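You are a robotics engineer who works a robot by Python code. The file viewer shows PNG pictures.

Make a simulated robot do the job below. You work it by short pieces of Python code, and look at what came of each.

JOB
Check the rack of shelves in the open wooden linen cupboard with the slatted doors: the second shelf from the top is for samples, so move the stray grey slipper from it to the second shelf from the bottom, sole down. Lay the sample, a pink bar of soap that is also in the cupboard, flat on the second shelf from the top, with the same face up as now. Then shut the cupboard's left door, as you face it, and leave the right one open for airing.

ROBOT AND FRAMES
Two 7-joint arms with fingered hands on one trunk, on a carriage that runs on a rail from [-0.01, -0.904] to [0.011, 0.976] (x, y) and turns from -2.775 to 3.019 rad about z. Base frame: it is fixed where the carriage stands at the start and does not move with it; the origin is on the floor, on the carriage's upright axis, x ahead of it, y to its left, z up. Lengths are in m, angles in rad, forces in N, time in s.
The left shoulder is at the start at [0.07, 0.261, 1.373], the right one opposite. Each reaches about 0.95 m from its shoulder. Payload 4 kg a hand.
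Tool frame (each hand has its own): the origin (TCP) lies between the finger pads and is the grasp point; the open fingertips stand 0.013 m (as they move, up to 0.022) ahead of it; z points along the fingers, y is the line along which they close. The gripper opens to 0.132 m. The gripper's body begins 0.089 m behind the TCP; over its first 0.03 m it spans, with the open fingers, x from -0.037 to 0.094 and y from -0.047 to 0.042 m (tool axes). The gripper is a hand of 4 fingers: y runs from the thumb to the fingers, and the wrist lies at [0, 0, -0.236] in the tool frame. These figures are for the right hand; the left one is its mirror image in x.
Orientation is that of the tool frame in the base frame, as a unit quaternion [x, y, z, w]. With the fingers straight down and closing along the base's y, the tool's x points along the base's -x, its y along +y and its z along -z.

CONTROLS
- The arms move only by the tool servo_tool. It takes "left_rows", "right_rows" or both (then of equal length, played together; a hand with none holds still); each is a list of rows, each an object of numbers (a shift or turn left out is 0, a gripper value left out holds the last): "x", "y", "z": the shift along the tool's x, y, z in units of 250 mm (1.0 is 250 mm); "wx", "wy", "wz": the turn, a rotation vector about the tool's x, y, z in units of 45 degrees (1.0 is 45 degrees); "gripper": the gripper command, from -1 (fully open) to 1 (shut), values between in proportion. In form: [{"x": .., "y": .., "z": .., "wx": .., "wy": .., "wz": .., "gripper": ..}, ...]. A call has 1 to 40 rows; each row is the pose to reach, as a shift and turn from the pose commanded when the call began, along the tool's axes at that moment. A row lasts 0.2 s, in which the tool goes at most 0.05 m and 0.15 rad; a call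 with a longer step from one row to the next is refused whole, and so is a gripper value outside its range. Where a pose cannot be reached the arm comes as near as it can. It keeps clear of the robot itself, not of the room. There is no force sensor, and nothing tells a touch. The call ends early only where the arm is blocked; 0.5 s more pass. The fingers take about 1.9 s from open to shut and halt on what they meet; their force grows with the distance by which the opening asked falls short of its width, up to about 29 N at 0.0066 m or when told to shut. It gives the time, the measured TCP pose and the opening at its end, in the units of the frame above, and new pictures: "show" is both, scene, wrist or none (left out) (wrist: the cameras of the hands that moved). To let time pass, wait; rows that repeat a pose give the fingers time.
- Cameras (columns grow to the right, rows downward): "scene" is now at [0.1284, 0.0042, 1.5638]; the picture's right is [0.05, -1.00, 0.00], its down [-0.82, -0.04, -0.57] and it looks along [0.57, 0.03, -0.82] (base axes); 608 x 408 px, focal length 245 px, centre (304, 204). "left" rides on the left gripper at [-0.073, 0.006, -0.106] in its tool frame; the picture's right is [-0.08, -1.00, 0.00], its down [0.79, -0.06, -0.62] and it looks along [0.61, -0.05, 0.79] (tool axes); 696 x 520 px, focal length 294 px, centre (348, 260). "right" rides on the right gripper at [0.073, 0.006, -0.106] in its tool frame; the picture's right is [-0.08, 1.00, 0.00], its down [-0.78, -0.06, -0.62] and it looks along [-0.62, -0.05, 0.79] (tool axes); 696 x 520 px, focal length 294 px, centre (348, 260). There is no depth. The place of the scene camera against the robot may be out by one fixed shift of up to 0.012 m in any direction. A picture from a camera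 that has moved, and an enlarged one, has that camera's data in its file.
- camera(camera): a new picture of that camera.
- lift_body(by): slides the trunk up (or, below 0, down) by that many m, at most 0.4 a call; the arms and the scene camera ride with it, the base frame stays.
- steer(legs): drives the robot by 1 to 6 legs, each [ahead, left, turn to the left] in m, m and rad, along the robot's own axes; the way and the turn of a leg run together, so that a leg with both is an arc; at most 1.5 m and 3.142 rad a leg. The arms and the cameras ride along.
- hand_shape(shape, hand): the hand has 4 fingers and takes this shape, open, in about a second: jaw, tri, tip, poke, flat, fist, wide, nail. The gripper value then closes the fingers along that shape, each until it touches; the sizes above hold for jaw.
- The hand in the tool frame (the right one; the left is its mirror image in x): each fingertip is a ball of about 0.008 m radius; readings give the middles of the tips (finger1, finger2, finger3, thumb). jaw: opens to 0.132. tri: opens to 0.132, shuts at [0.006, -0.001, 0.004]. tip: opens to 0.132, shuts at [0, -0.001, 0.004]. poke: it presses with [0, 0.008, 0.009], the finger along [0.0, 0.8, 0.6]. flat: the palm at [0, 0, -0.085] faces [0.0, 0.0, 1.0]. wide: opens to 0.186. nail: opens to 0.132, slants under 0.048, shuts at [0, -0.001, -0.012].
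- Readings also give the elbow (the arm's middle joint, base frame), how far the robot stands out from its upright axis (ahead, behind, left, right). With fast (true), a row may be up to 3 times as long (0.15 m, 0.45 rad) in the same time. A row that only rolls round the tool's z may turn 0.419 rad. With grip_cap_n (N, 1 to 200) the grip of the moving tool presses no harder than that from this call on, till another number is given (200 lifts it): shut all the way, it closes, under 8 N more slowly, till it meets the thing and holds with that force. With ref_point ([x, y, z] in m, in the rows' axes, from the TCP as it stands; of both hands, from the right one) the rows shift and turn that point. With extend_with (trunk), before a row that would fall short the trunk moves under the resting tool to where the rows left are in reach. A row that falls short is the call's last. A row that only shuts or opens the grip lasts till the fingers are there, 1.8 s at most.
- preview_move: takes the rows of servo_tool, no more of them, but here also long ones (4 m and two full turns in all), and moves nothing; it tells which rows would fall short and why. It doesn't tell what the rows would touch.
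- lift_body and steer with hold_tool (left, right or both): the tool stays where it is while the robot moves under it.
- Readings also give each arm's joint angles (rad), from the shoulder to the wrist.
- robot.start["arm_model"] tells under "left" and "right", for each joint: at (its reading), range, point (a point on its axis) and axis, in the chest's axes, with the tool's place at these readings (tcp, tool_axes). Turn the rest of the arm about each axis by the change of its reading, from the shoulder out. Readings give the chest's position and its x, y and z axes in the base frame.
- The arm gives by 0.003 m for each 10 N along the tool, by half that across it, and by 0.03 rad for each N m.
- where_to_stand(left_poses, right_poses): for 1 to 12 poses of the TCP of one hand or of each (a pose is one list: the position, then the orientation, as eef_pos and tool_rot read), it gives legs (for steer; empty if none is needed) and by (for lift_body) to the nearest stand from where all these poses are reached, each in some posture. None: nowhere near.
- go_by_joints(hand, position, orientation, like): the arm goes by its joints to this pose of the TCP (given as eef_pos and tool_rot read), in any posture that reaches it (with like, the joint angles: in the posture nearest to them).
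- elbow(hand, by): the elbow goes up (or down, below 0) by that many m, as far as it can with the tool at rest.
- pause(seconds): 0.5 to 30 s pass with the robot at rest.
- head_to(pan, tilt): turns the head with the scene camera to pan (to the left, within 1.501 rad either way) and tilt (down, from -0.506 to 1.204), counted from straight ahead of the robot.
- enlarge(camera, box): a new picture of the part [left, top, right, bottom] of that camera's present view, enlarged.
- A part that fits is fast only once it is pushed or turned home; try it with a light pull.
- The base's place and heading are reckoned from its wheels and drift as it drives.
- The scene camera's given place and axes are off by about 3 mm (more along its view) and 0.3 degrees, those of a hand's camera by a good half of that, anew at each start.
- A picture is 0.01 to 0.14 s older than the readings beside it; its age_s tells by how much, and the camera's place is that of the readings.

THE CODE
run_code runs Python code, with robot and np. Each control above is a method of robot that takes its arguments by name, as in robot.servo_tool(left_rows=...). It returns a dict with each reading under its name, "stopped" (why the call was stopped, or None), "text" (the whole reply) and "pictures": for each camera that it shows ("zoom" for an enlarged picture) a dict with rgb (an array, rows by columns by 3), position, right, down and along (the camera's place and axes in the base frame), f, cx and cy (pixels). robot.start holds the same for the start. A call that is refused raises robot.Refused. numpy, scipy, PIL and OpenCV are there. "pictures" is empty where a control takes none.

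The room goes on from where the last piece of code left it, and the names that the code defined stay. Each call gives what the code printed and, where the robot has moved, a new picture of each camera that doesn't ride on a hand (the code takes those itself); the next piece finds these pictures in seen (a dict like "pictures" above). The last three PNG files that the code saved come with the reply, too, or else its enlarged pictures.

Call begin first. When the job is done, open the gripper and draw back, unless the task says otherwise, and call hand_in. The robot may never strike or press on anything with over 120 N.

Request:
begin()

```text
The code runs in /workdir/runs/start0.
time: 0.0
left_eef_pos: [0.5285, 0.4125, 1.4054]
left_tool_rot: [-0.001, 1.0, -0.001, 0.0]
left_finger_gap: 0.1322
left_shape: jaw
left_fingertips: [[-0.0231, 0.0742, 0.005], [0.0004, 0.0739, 0.0049], [0.0226, 0.0736, 0.0053], [-0.0001, -0.0754, 0.0033]]
left_joint angles: [-0.407, 2.391, 0.401, 1.386, -0.82, 1.574, -1.414]
left_elbow: [0.209, 0.5073, 1.6173]
right_eef_pos: [0.3298, -0.062, 1.4144]
right_tool_rot: [0.001, 1.0, 0.001, 0.0]
right_finger_gap: 0.132
right_shape: jaw
right_fingertips: [[0.0227, 0.074, 0.0045], [-0.0005, 0.0741, 0.0049], [-0.0231, 0.0746, 0.0055], [-0.0003, -0.0751, 0.004]]
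right_joint angles: [1.878, 0.302, -1.084, 1.848, -1.086, 2.011, -2.981]
right_elbow: [0.4104, -0.345, 1.498]
trunk travel left (down, up): [-0.85, 0.09]
robot x, y, heading: [0.0023, -0.004, -0.001]
stands out: [0.628, 0.218, 1.188, 1.115]
chest position: [0.0003, 0.0, 1.3722]
chest axes: [[1.0, 0.0, 0.0], [0.0, 1.0, 0.0], [0.0, 0.0, 1.0]]
head pan, tilt: [0.052, 0.967]
at 0 s; pictures: scene
```

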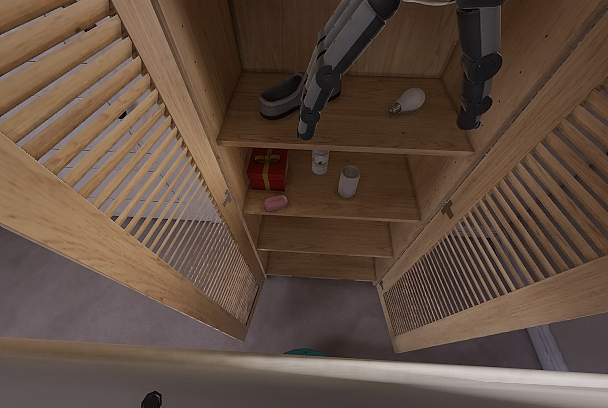

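```python
import json
from PIL import Image
print({k:v for k,v in robot.start.items() if k not in('pictures',)})
def save(p,name,scale=1):
    im=Image.fromarray(np.asarray(p['rgb']).astype(np.uint8))
    if scale!=1: im=im.resize((int(im.width*scale),int(im.height*scale)),Image.LANCZOS)
    im.save(name)
for c in ['scene','left','right']:
    r=robot.camera(camera=c)
    p=r['pictures'][c]
    print(c,{k:v for k,v in p.items() if k!='rgb'})
    save(p,c+'.png',2 if c=='scene' else 1)
```

```text
{'stopped': None, 'text': 'time: 0.0\nleft_eef_pos: [0.5285, 0.4125, 1.4054]\nleft_tool_rot: [-0.001, 1.0, -0.001, 0.0]\nleft_finger_gap: 0.1322\nleft_shape: jaw\nleft_fingertips: [[-0.0231, 0.0742, 0.005], [0.0004, 0.0739, 0.0049], [0.0226, 0.0736, 0.0053], [-0.0001, -0.0754, 0.0033]]\nleft_joint angles: [-0.407, 2.391, 0.401, 1.386, -0.82, 1.574, -1.414]\nleft_elbow: [0.209, 0.5073, 1.6173]\nright_eef_pos: [0.3298, -0.062, 1.4144]\nright_tool_rot: [0.001, 1.0, 0.001, 0.0]\nright_finger_gap: 0.132\nright_shape: jaw\nright_fingertips: [[0.0227, 0.074, 0.0045], [-0.0005, 0.0741, 0.0049], [-0.0231, 0.0746, 0.0055], [-0.0003, -0.0751, 0.004]]\nright_joint angles: [1.878, 0.302, -1.084, 1.848, -1.086, 2.011, -2.981]\nright_elbow: [0.4104, -0.345, 1.498]\ntrunk travel left (down, up): [-0.85, 0.09]\nrobot x, y, heading: [0.0023, -0.004, -0.001]\nstands out: [0.628, 0.218, 1.188, 1.115]\nchest position: [0.0003, 0.0, 1.3722]\nchest axes: [[1.0, 0.0, 0.0], [0.0, 1.0, 0.0], [0.0, 0.0, 1.0]]\nhead pan, tilt: [0.052, 0.967]', 'time': 0.0, 'left_eef_pos': [0.5285, 0.4125, 1.4054], 'left_tool_rot': [-0.001, 1.0, -0.001, 0.0], 'left_finger_gap': 0.1322, 'left_shape': 'jaw', 'left_fingertips': [[-0.0231, 0.0742, 0.005], [0.0004, 0.0739, 0.0049], [0.0226, 0.0736, 0.0053], [-0.0001, -0.0754, 0.0033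]], 'left_joint angles': [-0.407, 2.391, 0.401, 1.386, -0.82, 1.574, -1.414], 'left_elbow': [0.209, 0.5073, 1.6173], 'right_eef_pos': [0.3298, -0.062, 1.4144], 'right_tool_rot': [0.001, 1.0, 0.001, 0.0], 'right_finger_gap': 0.132, 'right_shape': 'jaw', 'right_fingertips': [[0.0227, 0.074, 0.0045], [-0.0005, 0.0741, 0.0049], [-0.0231, 0.0746, 0.0055], [-0.0003, -0.0751, 0.004]], 'right_joint angles': [1.878, 0.302, -1.084, 1.848, -1.086, 2.011, -2.981], 'right_elbow': [0.4104, -0.345, 1.498], 'trunk travel left (down, up)': [-0.85, 0.09], 'robot x, y, heading': [0.0023, -0.004, -0.001], 'stands out': [0.628, 0.218, 1.188, 1.115], 'chest position': [0.0003, 0.0, 1.3722], 'chest axes': [[1.0, 0.0, 0.0], [0.0, 1.0, 0.0], [0.0, 0.0, 1.0]], 'head pan, tilt': [0.052, 0.967], 'arm_model': {'left': {'at': [-0.40736, 2.39075, 0.40055, 1.38632, -0.82048, 1.57464, -1.41389], 'range': [[-1.15192, 2.96706], [-0.40143, 2.56563], [-2.56563, 2.56563], [0.03491, 2.51327], [-2.86234, 2.86234], [-2.00713, 2.00713], [-3.00197, 3.00197]], 'point': [[0.07, 0.1879, 0.0], [0.07, 0.261, 0.0], [0.1024, 0.3373, 0.0751], [0.2077, 0.5062, 0.2464], [0.3156, 0.5125, 0.2682], [0.5275, 0.4136, 0.2693], [0.5276, 0.4136, 0.2143]], 'axis': [[0.0, -1.0, 0.0], [0.9182, 0.0, -0.3961], [-0.2896, -0.6822, -0.6714], [0.1092, 0.6733, -0.7313], [-0.9879, 0.1552, -0.0046], [0.1552, 0.9879, 0.0003], [-0.0008, -0.0002, 1.0]], 'slides': [False, False, False, False, False, False, False], 'tcp': [0.5277, 0.4137, 0.0329], 'tool_axes': [[-1.0, -0.001, -0.0008], [-0.001, 1.0, 0.0002], [0.0008, 0.0002, -1.0]]}, 'right': {'at': [1.87797, 0.30264, -1.08402, 1.84778, -1.08525, 2.00992, -2.9805], 'range': [[-1.15192, 2.96706], [-0.40143, 2.56563], [-2.56563, 2.56563], [0.03491, 2.51327], [-2.86234, 2.86234], [-2.00713, 2.00713],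 [-3.00197, 3.00197]], 'point': [[0.07, -0.188, 0.0], [0.07, -0.2611, 0.0], [0.1717, -0.2944, 0.0322], [0.4125, -0.3457, 0.124], [0.4257, -0.253, 0.1823], [0.3295, -0.0626, 0.2782], [0.3295, -0.0626, 0.2232]], 'axis': [[0.0, -1.0, 0.0], [0.3023, 0.0, -0.9532], [0.9099, -0.2981, 0.2886], [-0.4001, -0.4465, 0.8004], [-0.1433, 0.893, 0.4265], [-0.9873, -0.1589, 0.0009], [-0.0012, 0.0013, -1.0]], 'slides': [False, False, False, False, False, False, False], 'tcp': [0.3293, -0.0623, 0.0418], 'tool_axes': [[-1.0, 0.0015, 0.0012], [0.0015, 1.0, 0.0013], [-0.0012, 0.0013, -1.0]]}}}
scene {'position': array([0.1284, 0.0042, 1.5638]), 'right': array([ 0.0525, -0.9986,  0.    ]), 'down': array([-0.8217, -0.0432, -0.5683]), 'along': array([ 0.5675,  0.0298, -0.8228]), 'f': 245.0, 'cx': 304.0, 'cy': 204.0, 'age_s': 0.122}
left {'position': array([0.6004, 0.4186, 1.5125]), 'right': array([ 0.0791, -0.9968,  0.    ]), 'down': array([-0.7855, -0.0624,  0.6157]), 'along': array([-0.6138, -0.0487, -0.7879]), 'f': 294.1, 'cx': 348.0, 'cy': 260.0, 'age_s': 0.097}
right {'position': array([ 0.2564, -0.0576,  1.5192]), 'right': array([0.0789, 0.9969, 0.0015]), 'down': array([ 0.7862, -0.0631,  0.6147]), 'along': array([ 0.6129, -0.0474, -0.7888]), 'f': 294.1, 'cx': 348.0, 'cy': 260.0, 'age_s': 0.113}
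at 0 s; pictures: scene.png, left.png, right.png
```

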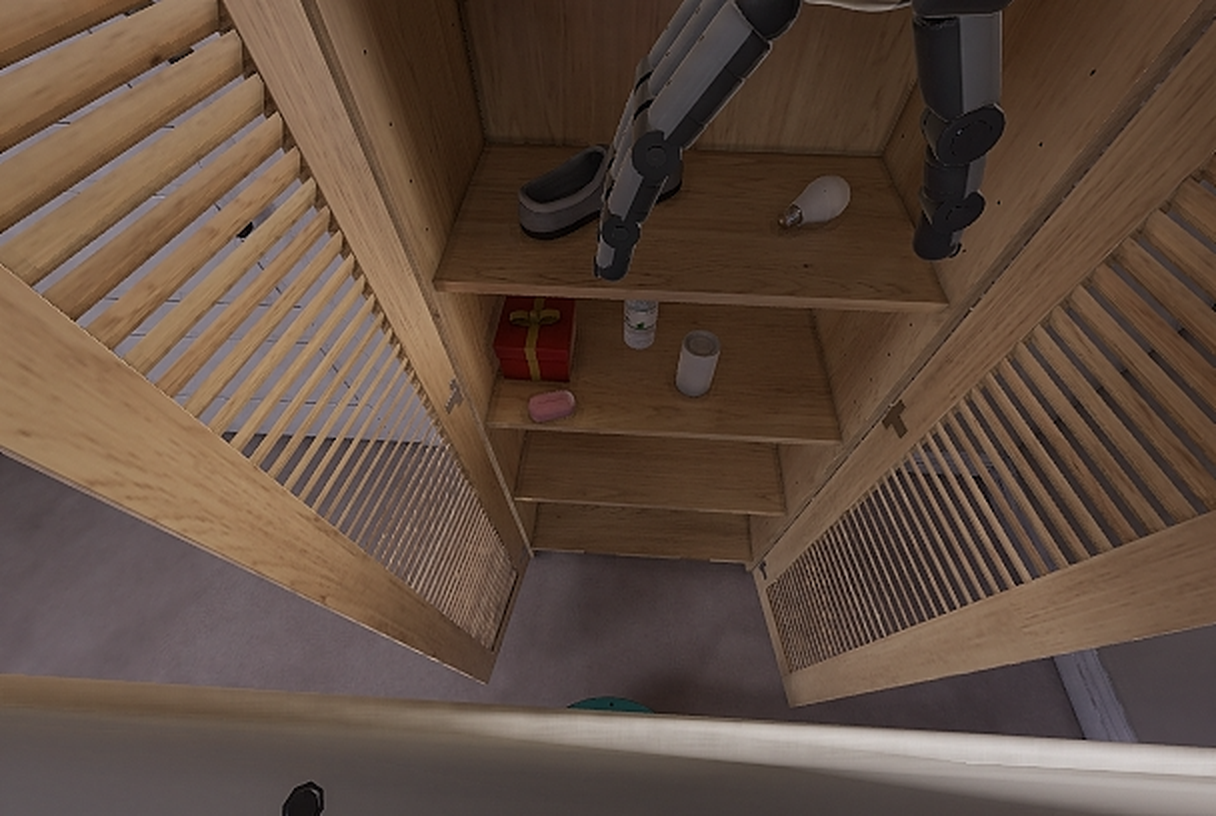

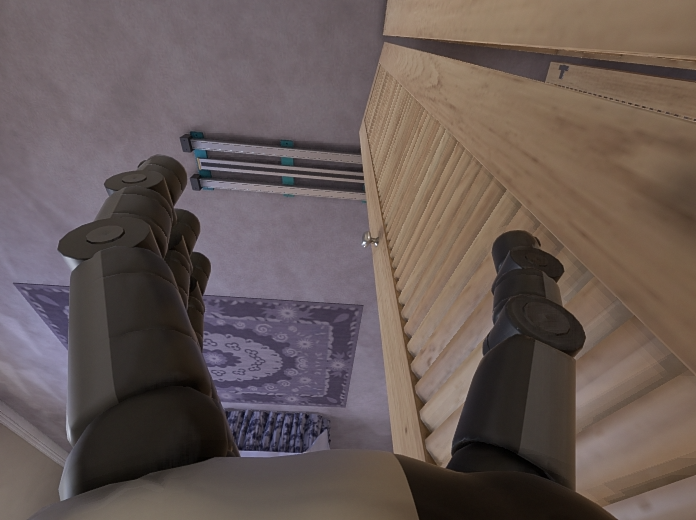

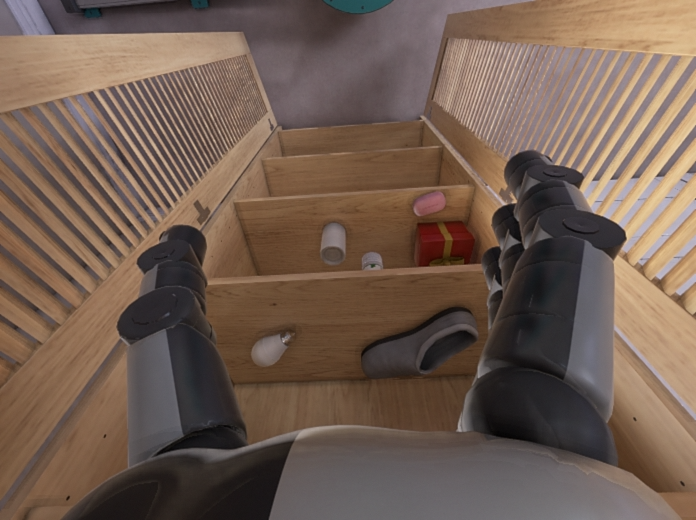

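```python
P={}
for i,(pan,tilt) in enumerate([(0,0.3),(0,-0.3),(0.8,0.5)]):
    r=robot.head_to(pan=pan,tilt=tilt)
    p=r['pictures']['scene'];P['h%d'%i]=p
    print({k:v for k,v in p.items() if k!='rgb'})
    save(p,'h%d.png'%i,2)
```

```text
{'position': array([1.5480e-01, 2.0000e-04, 1.6271e+00]), 'right': array([ 0.0019, -1.    ,  0.    ]), 'down': array([-2.969e-01, -6.000e-04, -9.549e-01]), 'along': array([ 0.9549,  0.0018, -0.2969]), 'f': 245.0, 'cx': 304.0, 'cy': 204.0, 'age_s': 0.09}
{'position': array([0.14  , 0.    , 1.6877]), 'right': array([-4.e-04, -1.e+00,  0.e+00]), 'down': array([ 2.966e-01, -1.000e-04, -9.550e-01]), 'along': array([ 9.550e-01, -4.000e-04,  2.966e-01]), 'f': 245.0, 'cx': 304.0, 'cy': 204.0, 'age_s': 0.119}
{'position': array([0.1209, 0.0726, 1.6065]), 'right': array([ 0.7156, -0.6985,  0.    ]), 'down': array([-0.3351, -0.3433, -0.8774]), 'along': array([ 0.6128,  0.6279, -0.4798]), 'f': 245.0, 'cx': 304.0, 'cy': 204.0, 'age_s': 0.11}
at 4 s; pictures: scene, h0.png, h1.png, h2.png
```

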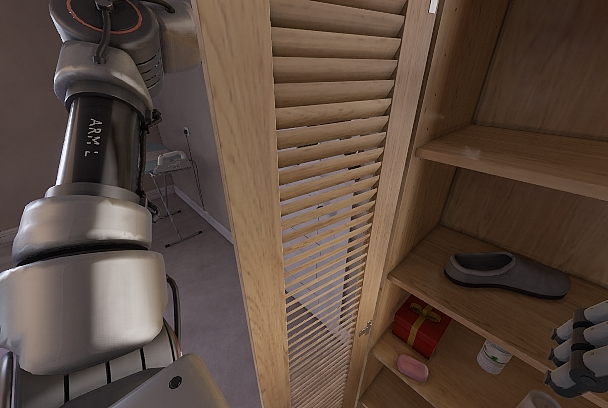

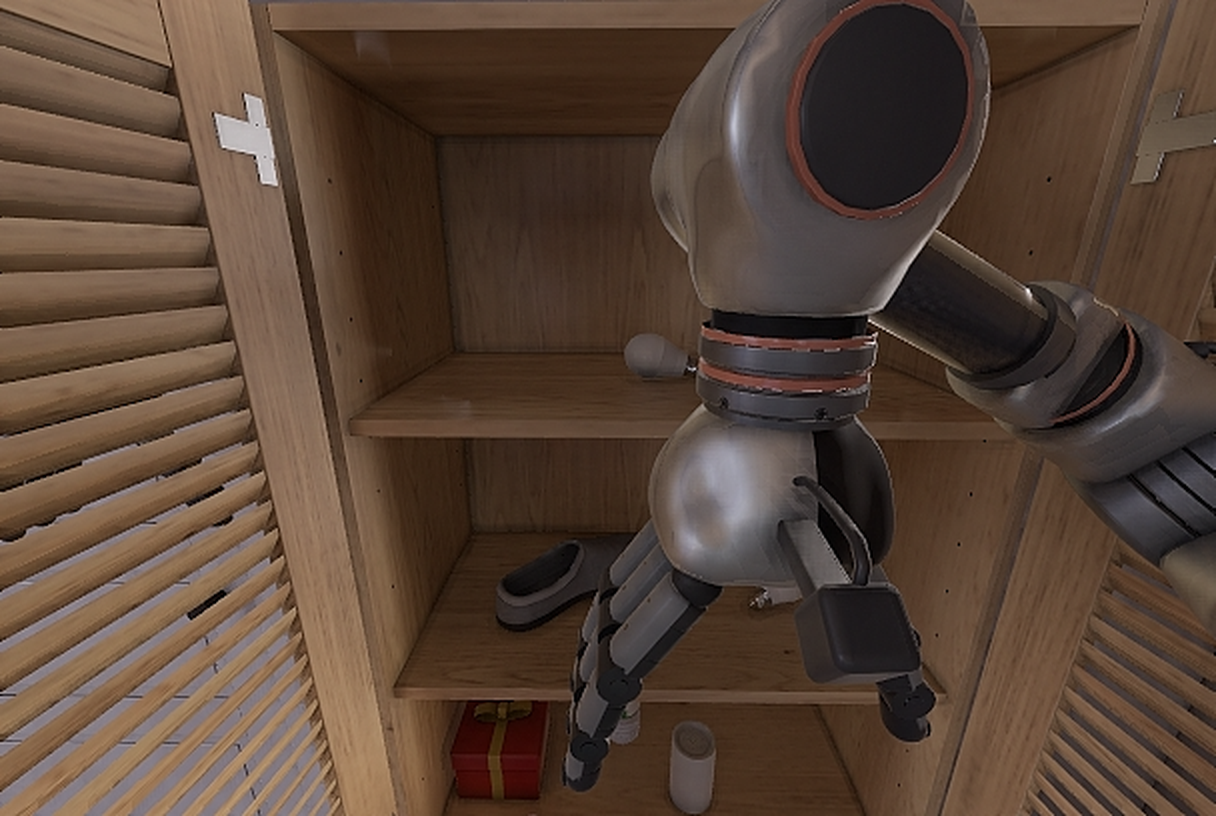

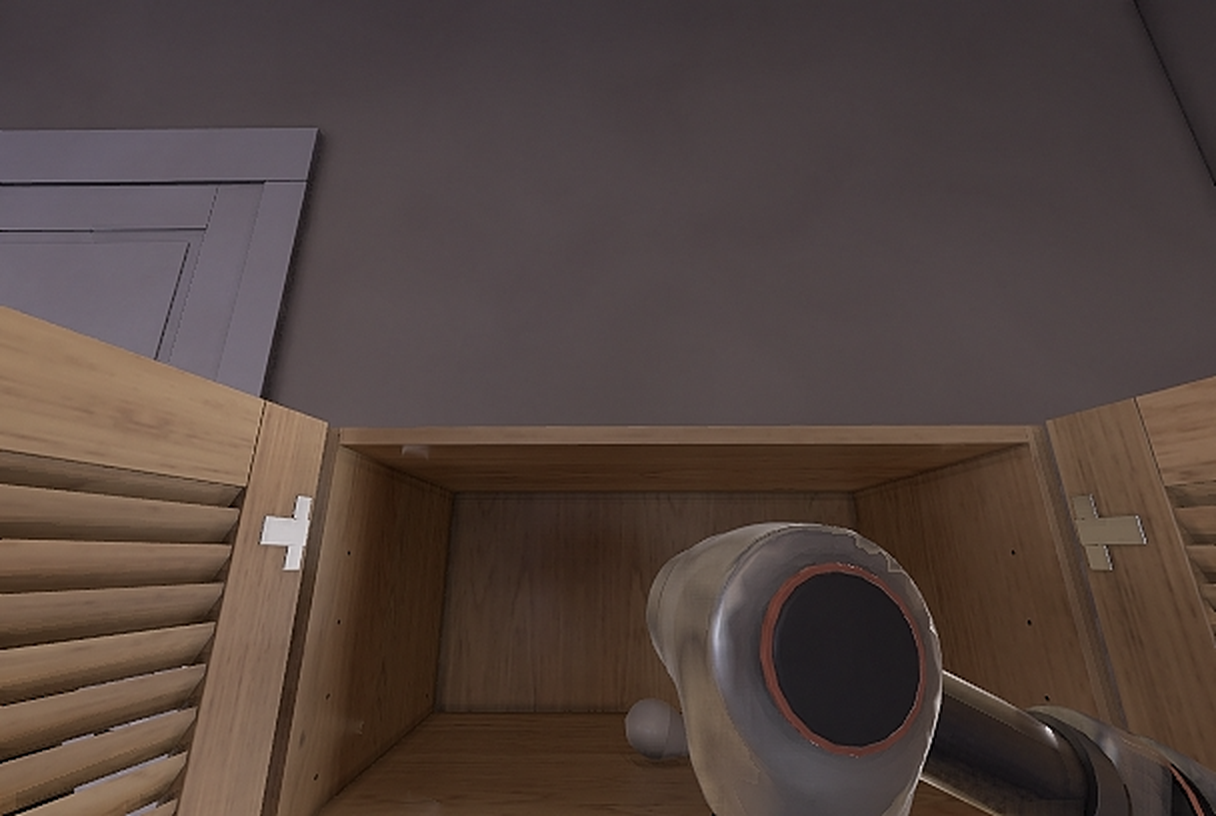

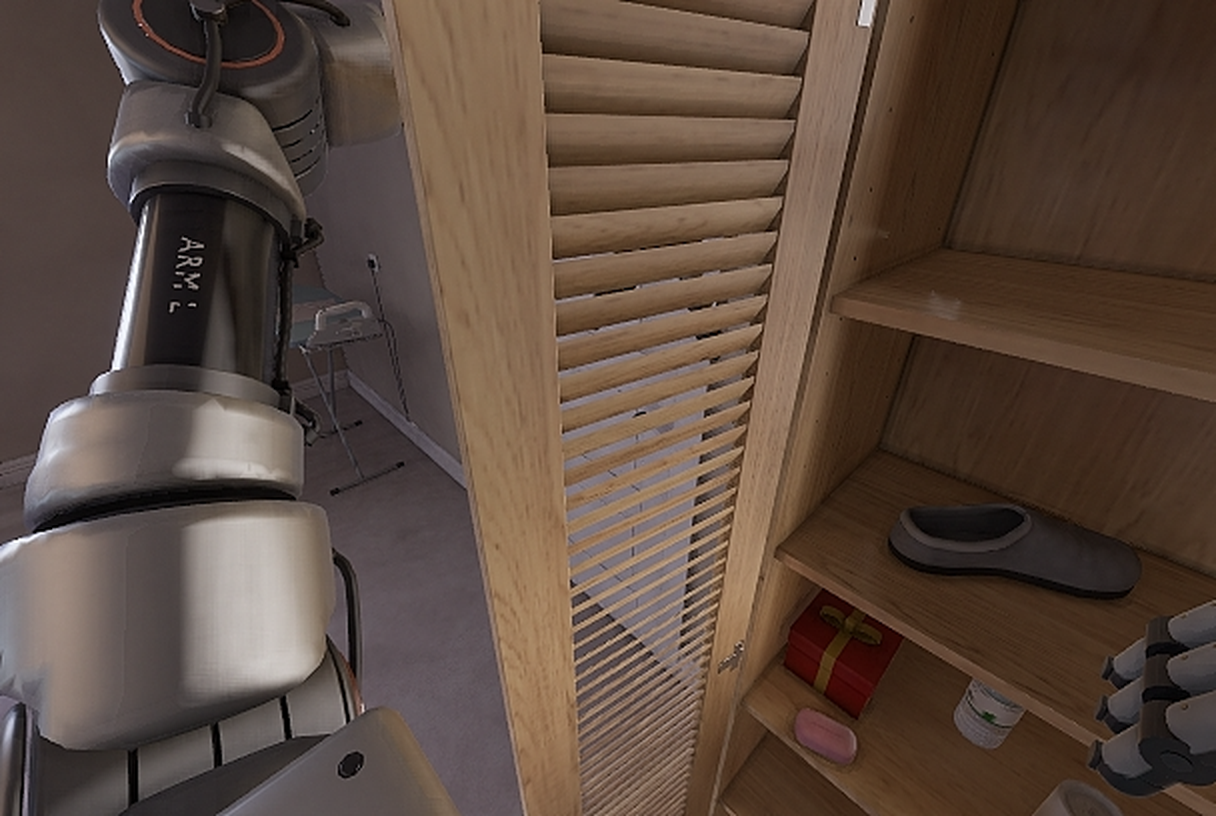

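```python
from scipy.spatial.transform import Rotation as Rot
import cv2
def ray(p,u,v):
    d=np.array(p['along'])+np.array(p['right'])*(u-p['cx'])/p['f']+np.array(p['down'])*(v-p['cy'])/p['f']
    return np.array(p['position']),d/np.linalg.norm(d)
def tri(*obs):
    A=np.zeros((3,3));b=np.zeros(3);R=[]
    for p,u,v in obs:
        o,d=ray(p,u,v);M=np.eye(3)-np.outer(d,d);A+=M;b+=M@o;R.append((o,d))
    x=np.linalg.solve(A,b)
    return x.round(4),[round(float(np.linalg.norm(np.cross(x-o,d))),4) for o,d in R]
def onp(p,u,v,val,ax=2):
    o,d=ray(p,u,v);return (o+d*(val-o[ax])/d[ax]).round(4)
def proj(p,X):
    d=np.array(X)-p['position'];z=d@p['along']
    return np.array([p['cx']+p['f']*(d@p['right'])/z,p['cy']+p['f']*(d@p['down'])/z])
r=robot.head_to(pan=0.0,tilt=0.97)
P['s0']=r['pictures']['scene']
P['r0']=robot.camera(camera='right')['pictures']['right']
P['l0']=robot.camera(camera='left')['pictures']['left']
z=robot.enlarge(camera='scene',box=[200,180,440,340]);P['z0']=z['pictures']['zoom'];save(P['z0'],'z0.png')
z=robot.enlarge(camera='right',box=[200,90,520,330]);P['z1']=z['pictures']['zoom'];save(P['z1'],'z1.png')
for k in['z0','z1']:print({kk:v for kk,v in P[k].items() if kk!='rgb'},P[k]['rgb'].shape)
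save(P['r0'],'r0.png',2)
```

```text
{'position': array([1.2820e-01, 1.0000e-04, 1.5634e+00]), 'right': array([ 0.0012, -1.    ,  0.    ]), 'down': array([-0.8258, -0.001 , -0.5639]), 'along': array([ 5.639e-01,  7.000e-04, -8.258e-01]), 'f': 620.6, 'cx': 263.5, 'cy': 62.1, 'age_s': 0.102} (408, 608, 3)
{'position': array([ 0.2564, -0.0576,  1.5192]), 'right': array([0.079 , 0.9969, 0.0015]), 'down': array([ 0.7862, -0.0631,  0.6146]), 'along': array([ 0.6129, -0.0474, -0.7889]), 'f': 637.1, 'cx': 322.0, 'cy': 368.3, 'age_s': 0.094} (520, 696, 3)
at 6 s; pictures: scene, z0.png, z1.png, r0.png
```

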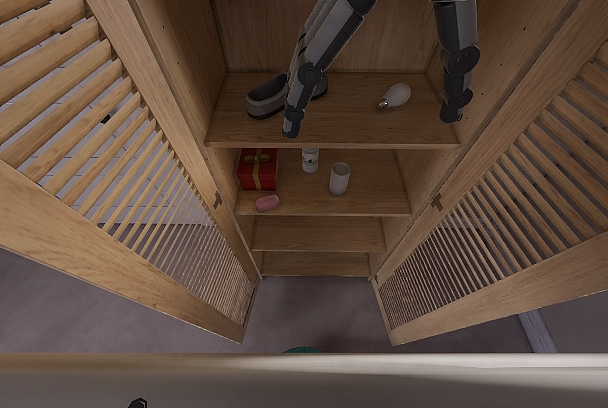

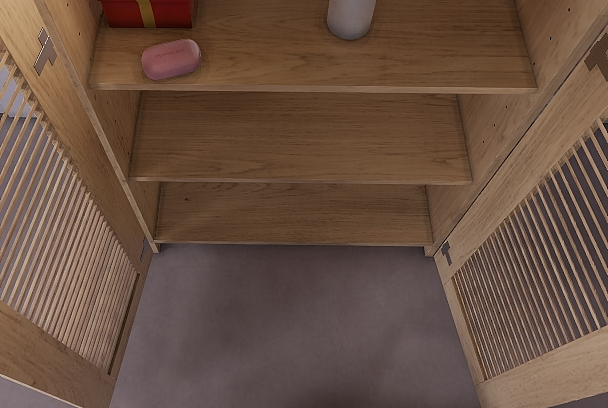

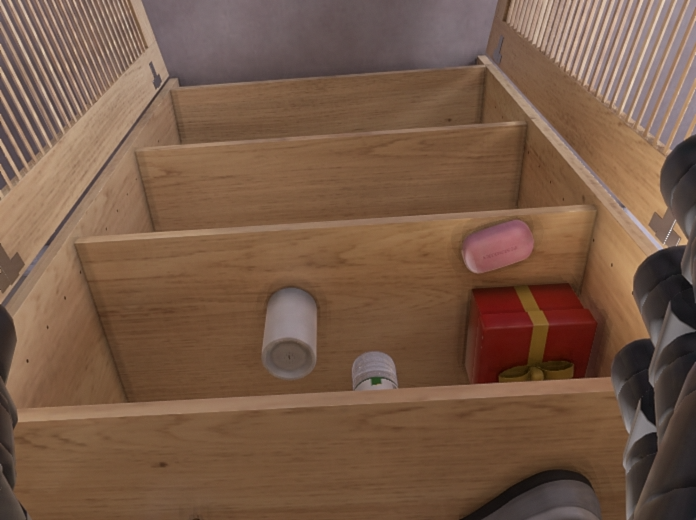

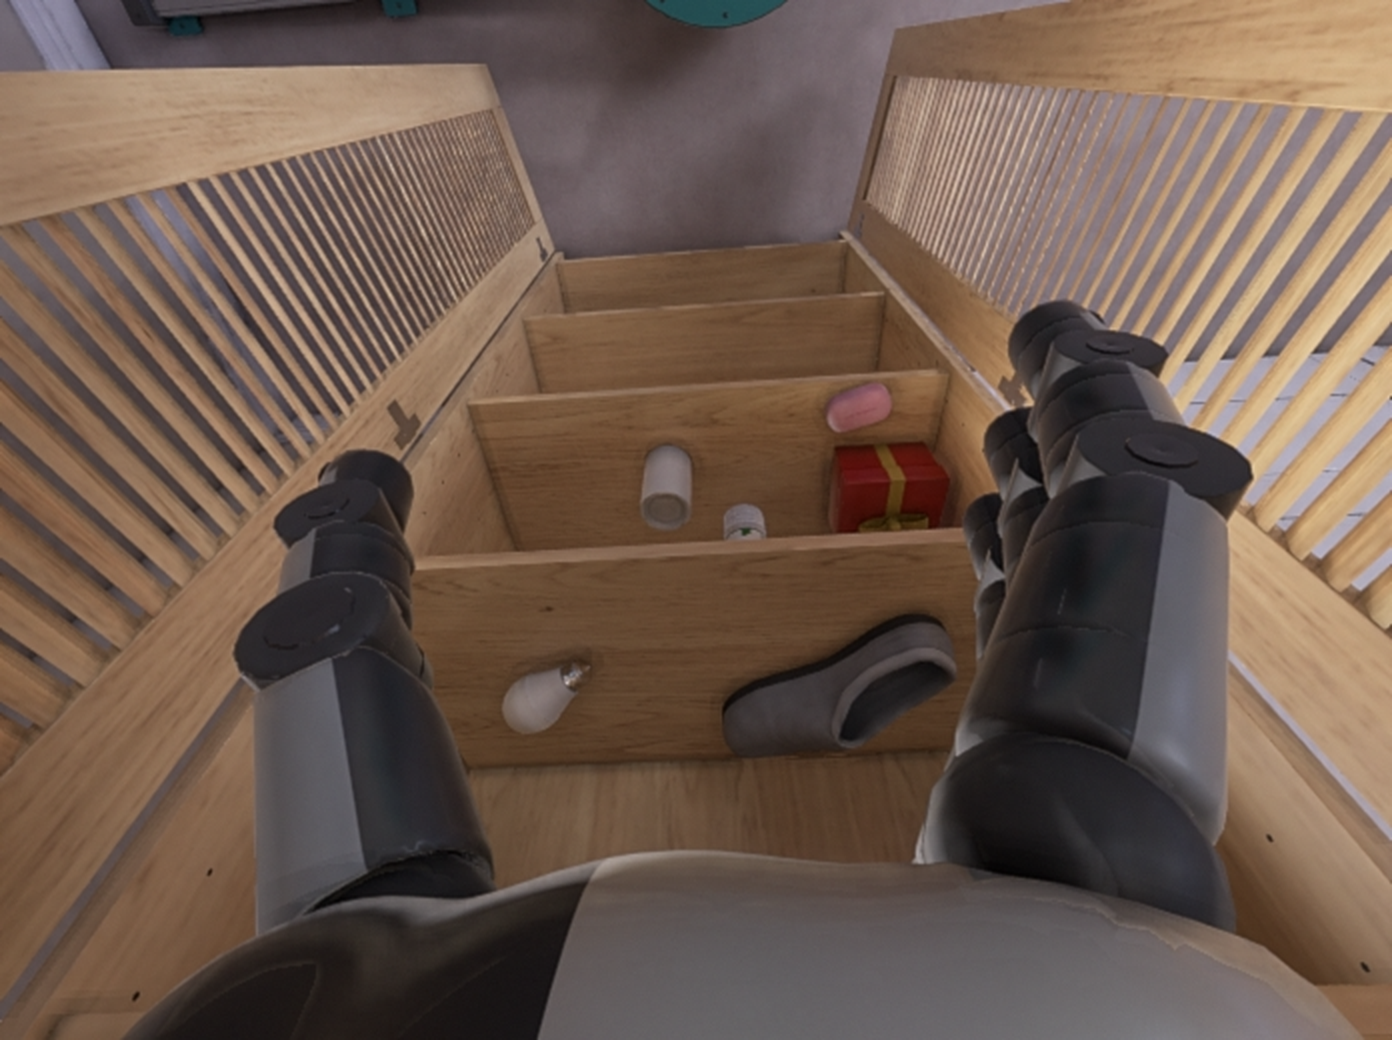

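```python
z0,z1,r0,s0=P['z0'],P['z1'],P['r0'],P['s0']
print('sh3 L',tri((z0,89,85),(z1,594,210)))
print('sh3 R',tri((z0,537,88),(z1,76,243)))
print('sh4 L',tri((z0,129,178),(z1,526,124)))
print('sh4 R',tri((z0,472,181),(z1,136,152)))
print('sh5 L',tri((z0,154,241),(z1,485,66)))
print('sh5 R',tri((z0,433,244),(z1,172,89)))
print('soap',tri((z0,171,57),(z1,498,246)))
print('door L bottom free',tri((s0,241,344),(r0,896/2,30/2)))
print('door R bottom free',tri((s0,391,347),(r0,487/2,64/2)))
print('knot sh2',tri((robot.start['pictures']['scene'],806/2,266/2),(r0,548/2,608/2)))
h0,h1,h2=P['h0'],P['h1'],P['h2']
print('sh2 L',tri((s0,205,142),(h0,395/2,689/2),(h2,777/2,549/2)))
print('sh1 L',tri((h0,350/2,420/2),(h2,833/2,297/2)))
for x in [0.56,0.58,0.6]:
  print(x,'sh1',onp(h0,175,210,x,0),onp(h0,175,217,x,0),'sh2',onp(s0,205,142,x,0),onp(s0,460,144,x,0),'top',onp(h1,170,214,x,0),'sh3',onp(z0,89,85,x,0),'sh4',onp(z0,129,178,x,0),'sh5',onp(z0,154,241,x,0))
```

```text
sh3 L (array([0.6064, 0.25  , 0.7972]), [0.0056, 0.0056])
sh3 R (array([ 0.5618, -0.3587,  0.8688]), [0.001, 0.001])
sh4 L (array([0.6002, 0.2472, 0.4826]), [0.0055, 0.0055])
sh4 R (array([ 0.5742, -0.3689,  0.5375]), [0.0005, 0.0005])
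sh5 L (array([0.5824, 0.2431, 0.1762]), [0.0057, 0.0057])
sh5 R (array([ 0.5581, -0.3644,  0.2405]), [0.0005, 0.0005])
soap (array([0.6121, 0.1227, 0.8605]), [0.0063, 0.0063])
door L bottom free (array([0.2421, 0.3208, 0.1091]), [0.0055, 0.0055])
door R bottom free (array([ 0.2299, -0.443 ,  0.1286]), [0.0021, 0.0021])
knot sh2 (array([ 0.5744, -0.1929,  1.2081]), [0.0021, 0.0021])
sh2 L (array([0.6252, 0.2619, 1.1223]), [0.0014, 0.0015, 0.0012])
sh1 L (array([0.6297, 0.2652, 1.4662]), [0.0002, 0.0002])
0.56 sh1 [0.56   0.2263 1.49  ] [0.56   0.2284 1.477 ] sh2 [0.56   0.2265 1.1815] [ 0.56   -0.3579  1.1762] top [0.56   0.2373 1.7996] sh3 [0.56   0.2284 0.8777] sh4 [0.56   0.2292 0.5814] sh5 [0.56   0.2346 0.2528]
0.58 sh1 [0.58   0.2375 1.4832] [0.58   0.2396 1.4696] sh2 [0.58   0.237  1.1638] [ 0.58   -0.3745  1.1583] top [0.58   0.2486 1.8049] sh3 [0.58   0.239  0.8459] sh4 [0.58   0.2398 0.5359] sh5 [0.58   0.2455 0.1921]
0.6 sh1 [0.6    0.2487 1.4765] [0.6    0.2509 1.4622] sh2 [0.6    0.2475 1.1461] [ 0.6    -0.391   1.1403] top [0.6    0.2599 1.8102] sh3 [0.6    0.2495 0.8141] sh4 [0.6    0.2504 0.4904] sh5 [0.6    0.2563 0.1314]
at 6 s; pictures: none, as the robot has not moved
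```

```python
def brief(r):
    for k in ['stopped','time','left_eef_pos','left_tool_rot','left_finger_gap','left_elbow','left_joint angles','right_eef_pos','right_tool_rot','right_finger_gap','right_elbow','right_joint angles','robot x, y, heading','chest position','trunk travel left (down, up)']:
        if k in r: print(k,r[k],end='; ')
    print()
r=robot.lift_body(by=-0.35);brief(r)
r=robot.head_to(pan=0.0,tilt=0.6)
P['s1']=r['pictures']['scene'];save(P['s1'],'s1.png',2)
P['r1']=robot.camera(camera='right')['pictures']['right'];save(P['r1'],'r1.png',2)
P['l1']=robot.camera(camera='left')['pictures']['left'];save(P['l1'],'l1.png',2)
```

```text
stopped None; time 10.7; left_eef_pos [0.5273, 0.4137, 1.0557]; left_tool_rot [-0.001, 1.0, -0.001, 0.001]; left_finger_gap 0.1322; left_elbow [0.2066, 0.5056, 1.2716]; left_joint angles [-0.41, 2.388, 0.4, 1.391, -0.822, 1.569, -1.412]; right_eef_pos [0.3298, -0.0611, 1.0643]; right_tool_rot [0.001, 1.0, 0.001, 0.0]; right_finger_gap 0.132; right_elbow [0.4122, -0.3461, 1.1482]; right_joint angles [1.873, 0.304, -1.086, 1.854, -1.089, 2.007, -2.978]; robot x, y, heading [0.0023, -0.004, -0.001]; chest position [-0.0007, 0.0008, 1.0251]; trunk travel left (down, up) [-0.5, 0.44];
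at 12 s; pictures: scene, s1.png, r1.png, l1.png
```

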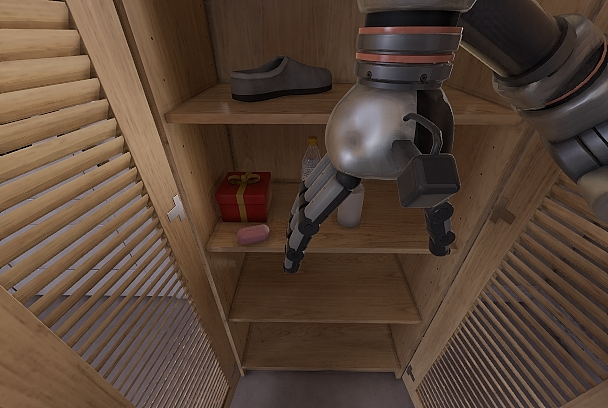

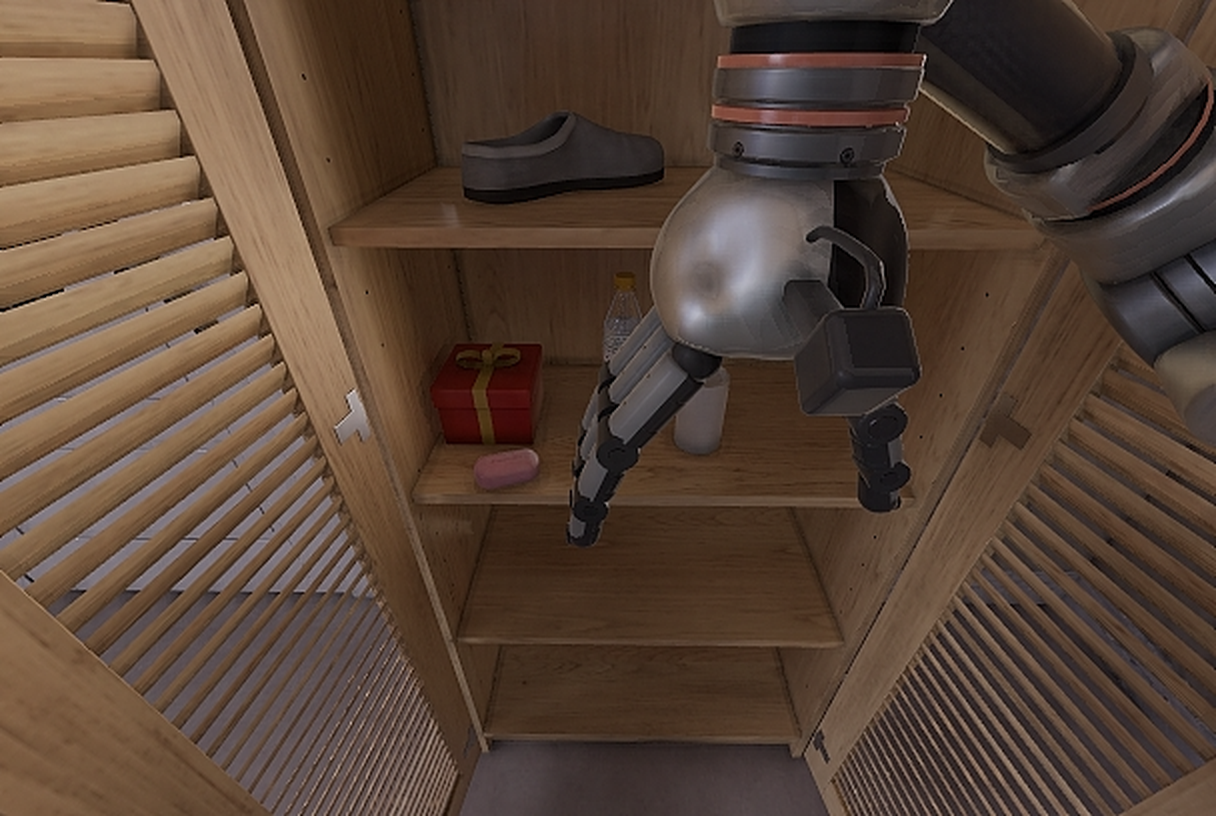

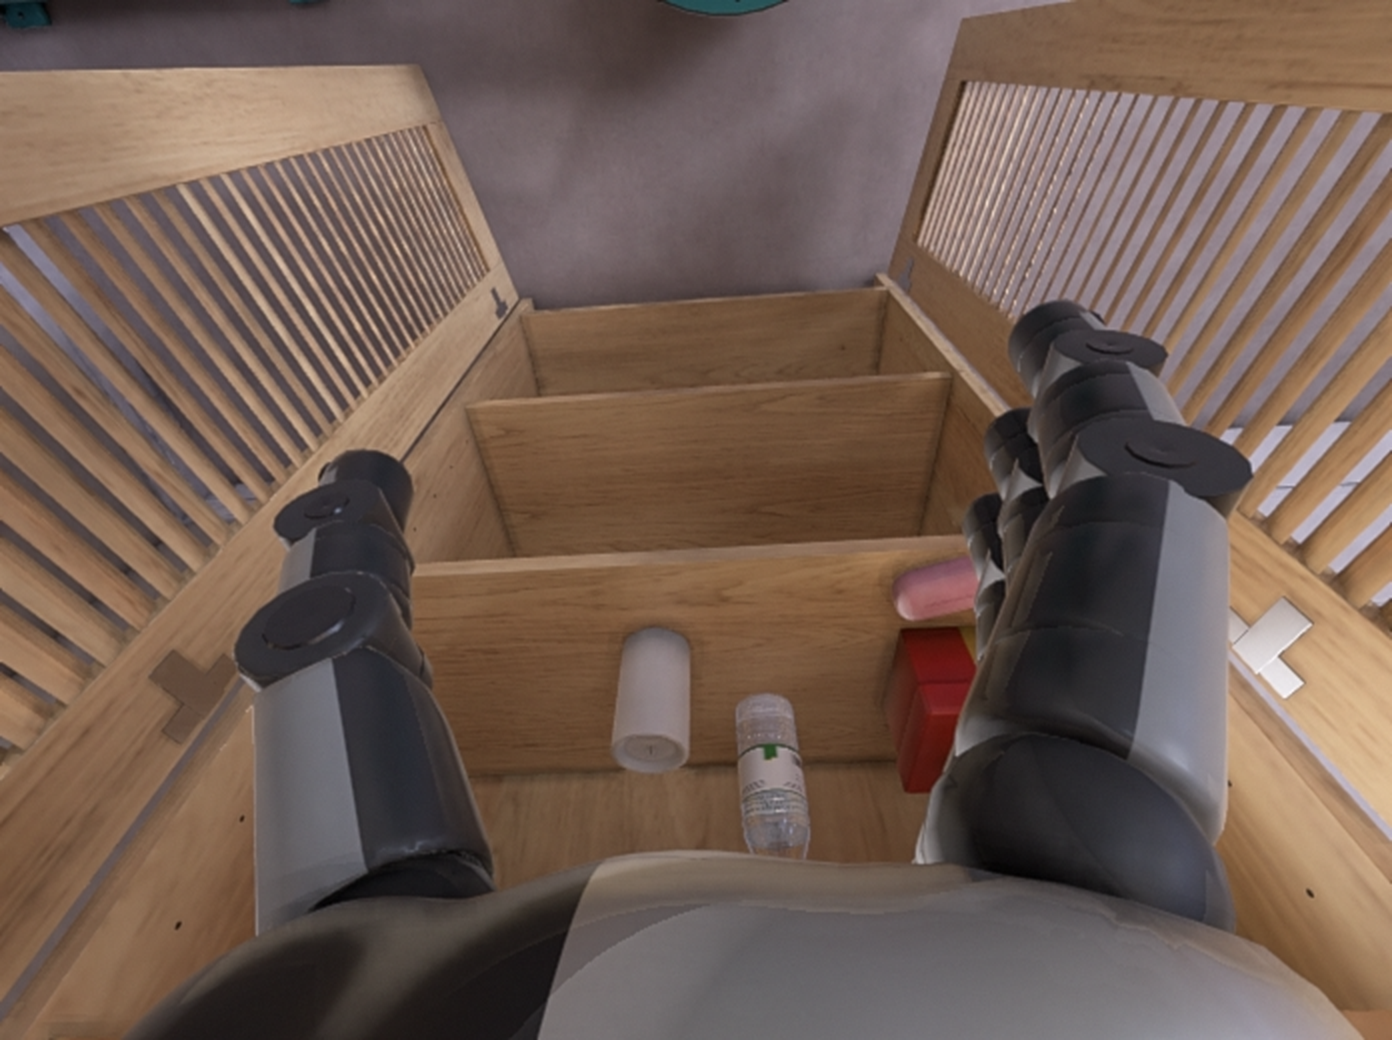

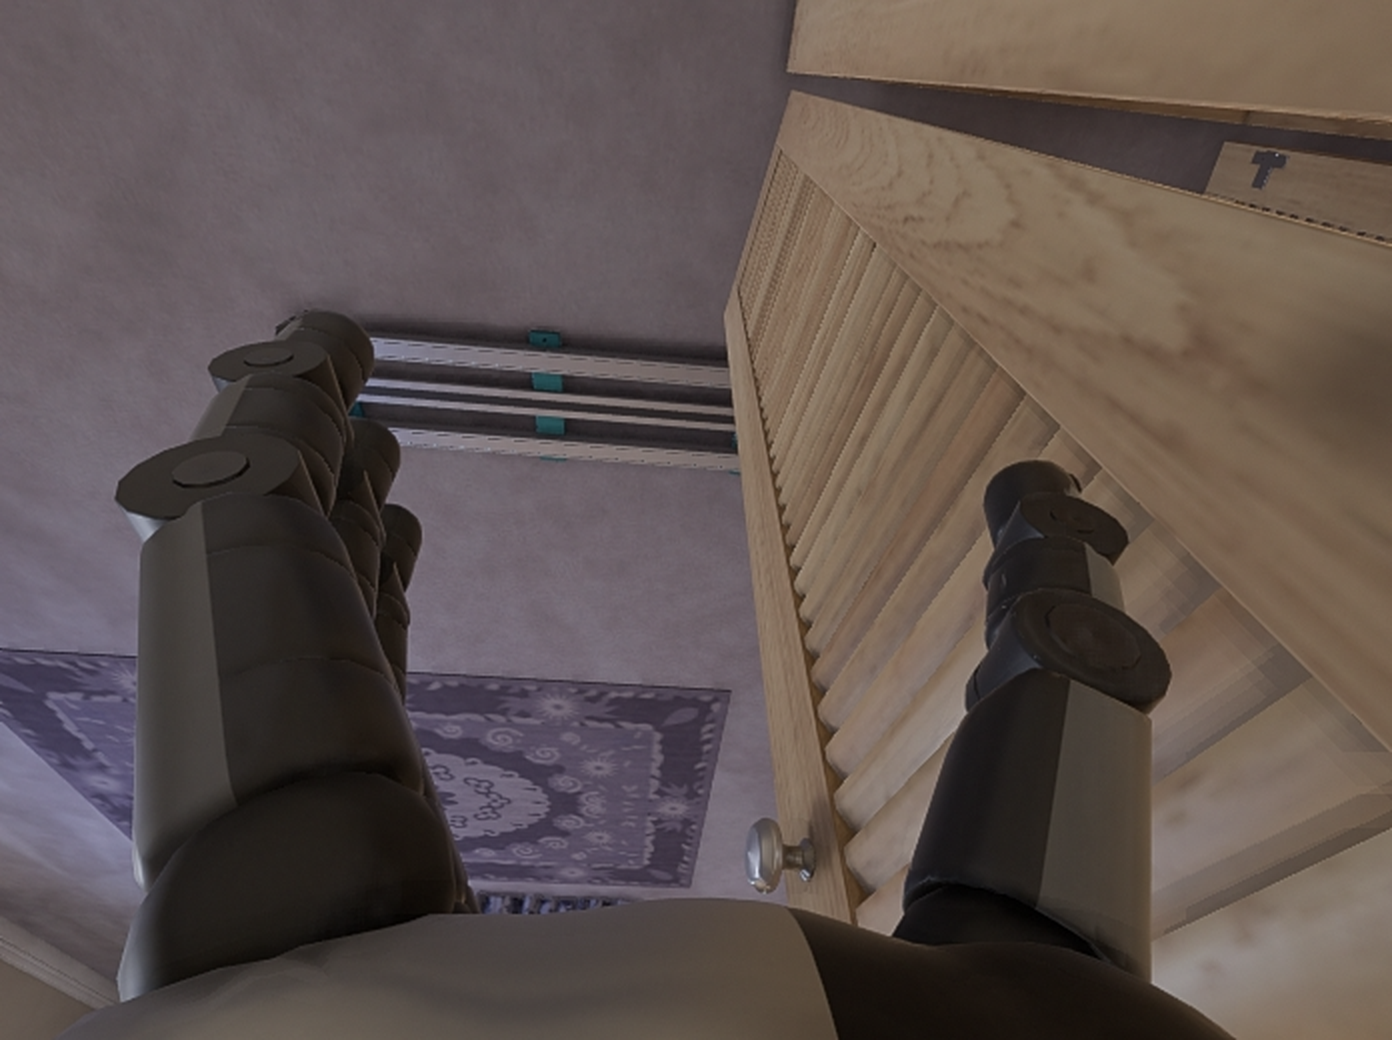

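```python
s1,r1,l1,l0=P['s1'],P['r1'],P['l1'],P['l0']
print('sh2 L',tri((s0,205,142),(h0,395/2,689/2),(h2,777/2,549/2),(s1,330/2,229/2)))
print('sh3 L',tri((z0,89,85),(s1,414/2,497/2)))
print('sh3 R',tri((z0,537,88),(s1,915/2,499/2)))
print('sh4 L',tri((z0,129,178),(s1,459/2,638/2)),tri((z1,526,124),(r1,951/2,376/2)))
print('sh4 R',tri((z0,472,181),(s1,844/2,642/2)),tri((z1,136,152),(r1,467/2,408/2)))
print('sh5 L',tri((z0,154,241),(s1,486/2,737/2)),tri((z1,485,66),(r1,887/2,288/2)))
print('sh5 R',tri((z0,433,244),(s1,800/2,740/2)),tri((z1,172,89),(r1,522/2,313/2)))
print('soap',tri((z0,171,60),(s1,506/2,469/2)))
print('candle wick',tri((z1,290,357),(r1,651/2,748/2)))
print('door L bottom free',tri((r1,963/2,18/2),(r0,896/2,30/2)))
print('door R bottom free',tri((r1,419/2,65/2),(r0,487/2,64/2)))
print('knob',tri((l0,366,240),(l1,762/2,856/2)))
print('slipper heel top',tri((h0,499/2,585/2),(h2,905/2,512/2),(s1,463/2,144/2)))
print('slipper tongue',tri((h0,578/2,543/2),(h2,1026/2,512/2),(s1,570/2,113/2)))
print('sh2 back L',tri((h0,470/2,533/2),(h2,880/2,450/2),(s1,434/2,167/2)))
z=robot.enlarge(camera='scene',box=[210,35,360,135]);P['z2']=z['pictures']['zoom'];save(P['z2'],'z2.png',2)
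z=robot.enlarge(camera='scene',box=[200,185,302,253]);P['z3']=z['pictures']['zoom'];save(P['z3'],'z3.png',2)
z=robot.enlarge(camera='scene',box=[215,270,425,408]);P['z4']=z['pictures']['zoom'];save(P['z4'],'z4.png',2)
```

```text
sh2 L (array([0.6188, 0.259 , 1.1285]), [0.0015, 0.0013, 0.0016, 0.0006])
sh3 L (array([0.6221, 0.261 , 0.7792]), [0.0002, 0.0002])
sh3 R (array([ 0.6132, -0.4032,  0.7856]), [0.0005, 0.0005])
sh4 L (array([0.626 , 0.2625, 0.433 ]), [0.0016, 0.0016]) (array([0.6119, 0.2556, 0.4369]), [0.0005, 0.0005])
sh4 R (array([ 0.6133, -0.4018,  0.4463]), [0.0009, 0.0009]) (array([ 0.6075, -0.4017,  0.435 ]), [0.0005, 0.0005])
sh5 L (array([6.436e-01, 2.791e-01, 4.000e-04]), [0.0008, 0.0008]) (array([0.5971, 0.2546, 0.1022]), [0.0006, 0.0006])
sh5 R (array([ 0.6193, -0.4164,  0.0513]), [0.0007, 0.0007]) (array([ 0.5927, -0.4009,  0.092 ]), [0.0003, 0.0003])
soap (array([0.6494, 0.1384, 0.8052]), [0.0006, 0.0006])
candle wick (array([ 0.7265, -0.1335,  0.8873]), [0.0003, 0.0003])
door L bottom free (array([0.2387, 0.321 , 0.0883]), [0.001, 0.001])
door R bottom free (array([ 0.2291, -0.4498,  0.1117]), [0.0002, 0.0002])
knob (array([0.2745, 0.3573, 1.0259]), [0.0006, 0.0006])
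slipper heel top (array([0.7372, 0.155 , 1.1859]), [0.0008, 0.0007, 0.0002])
slipper tongue (array([0.8062, 0.0467, 1.21  ]), [0.0007, 0.0017, 0.0021])
sh2 back L (array([0.9558, 0.2571, 1.1334]), [0.0017, 0.0051, 0.004])
at 12 s; pictures: z2.png, z3.png, z4.png
```

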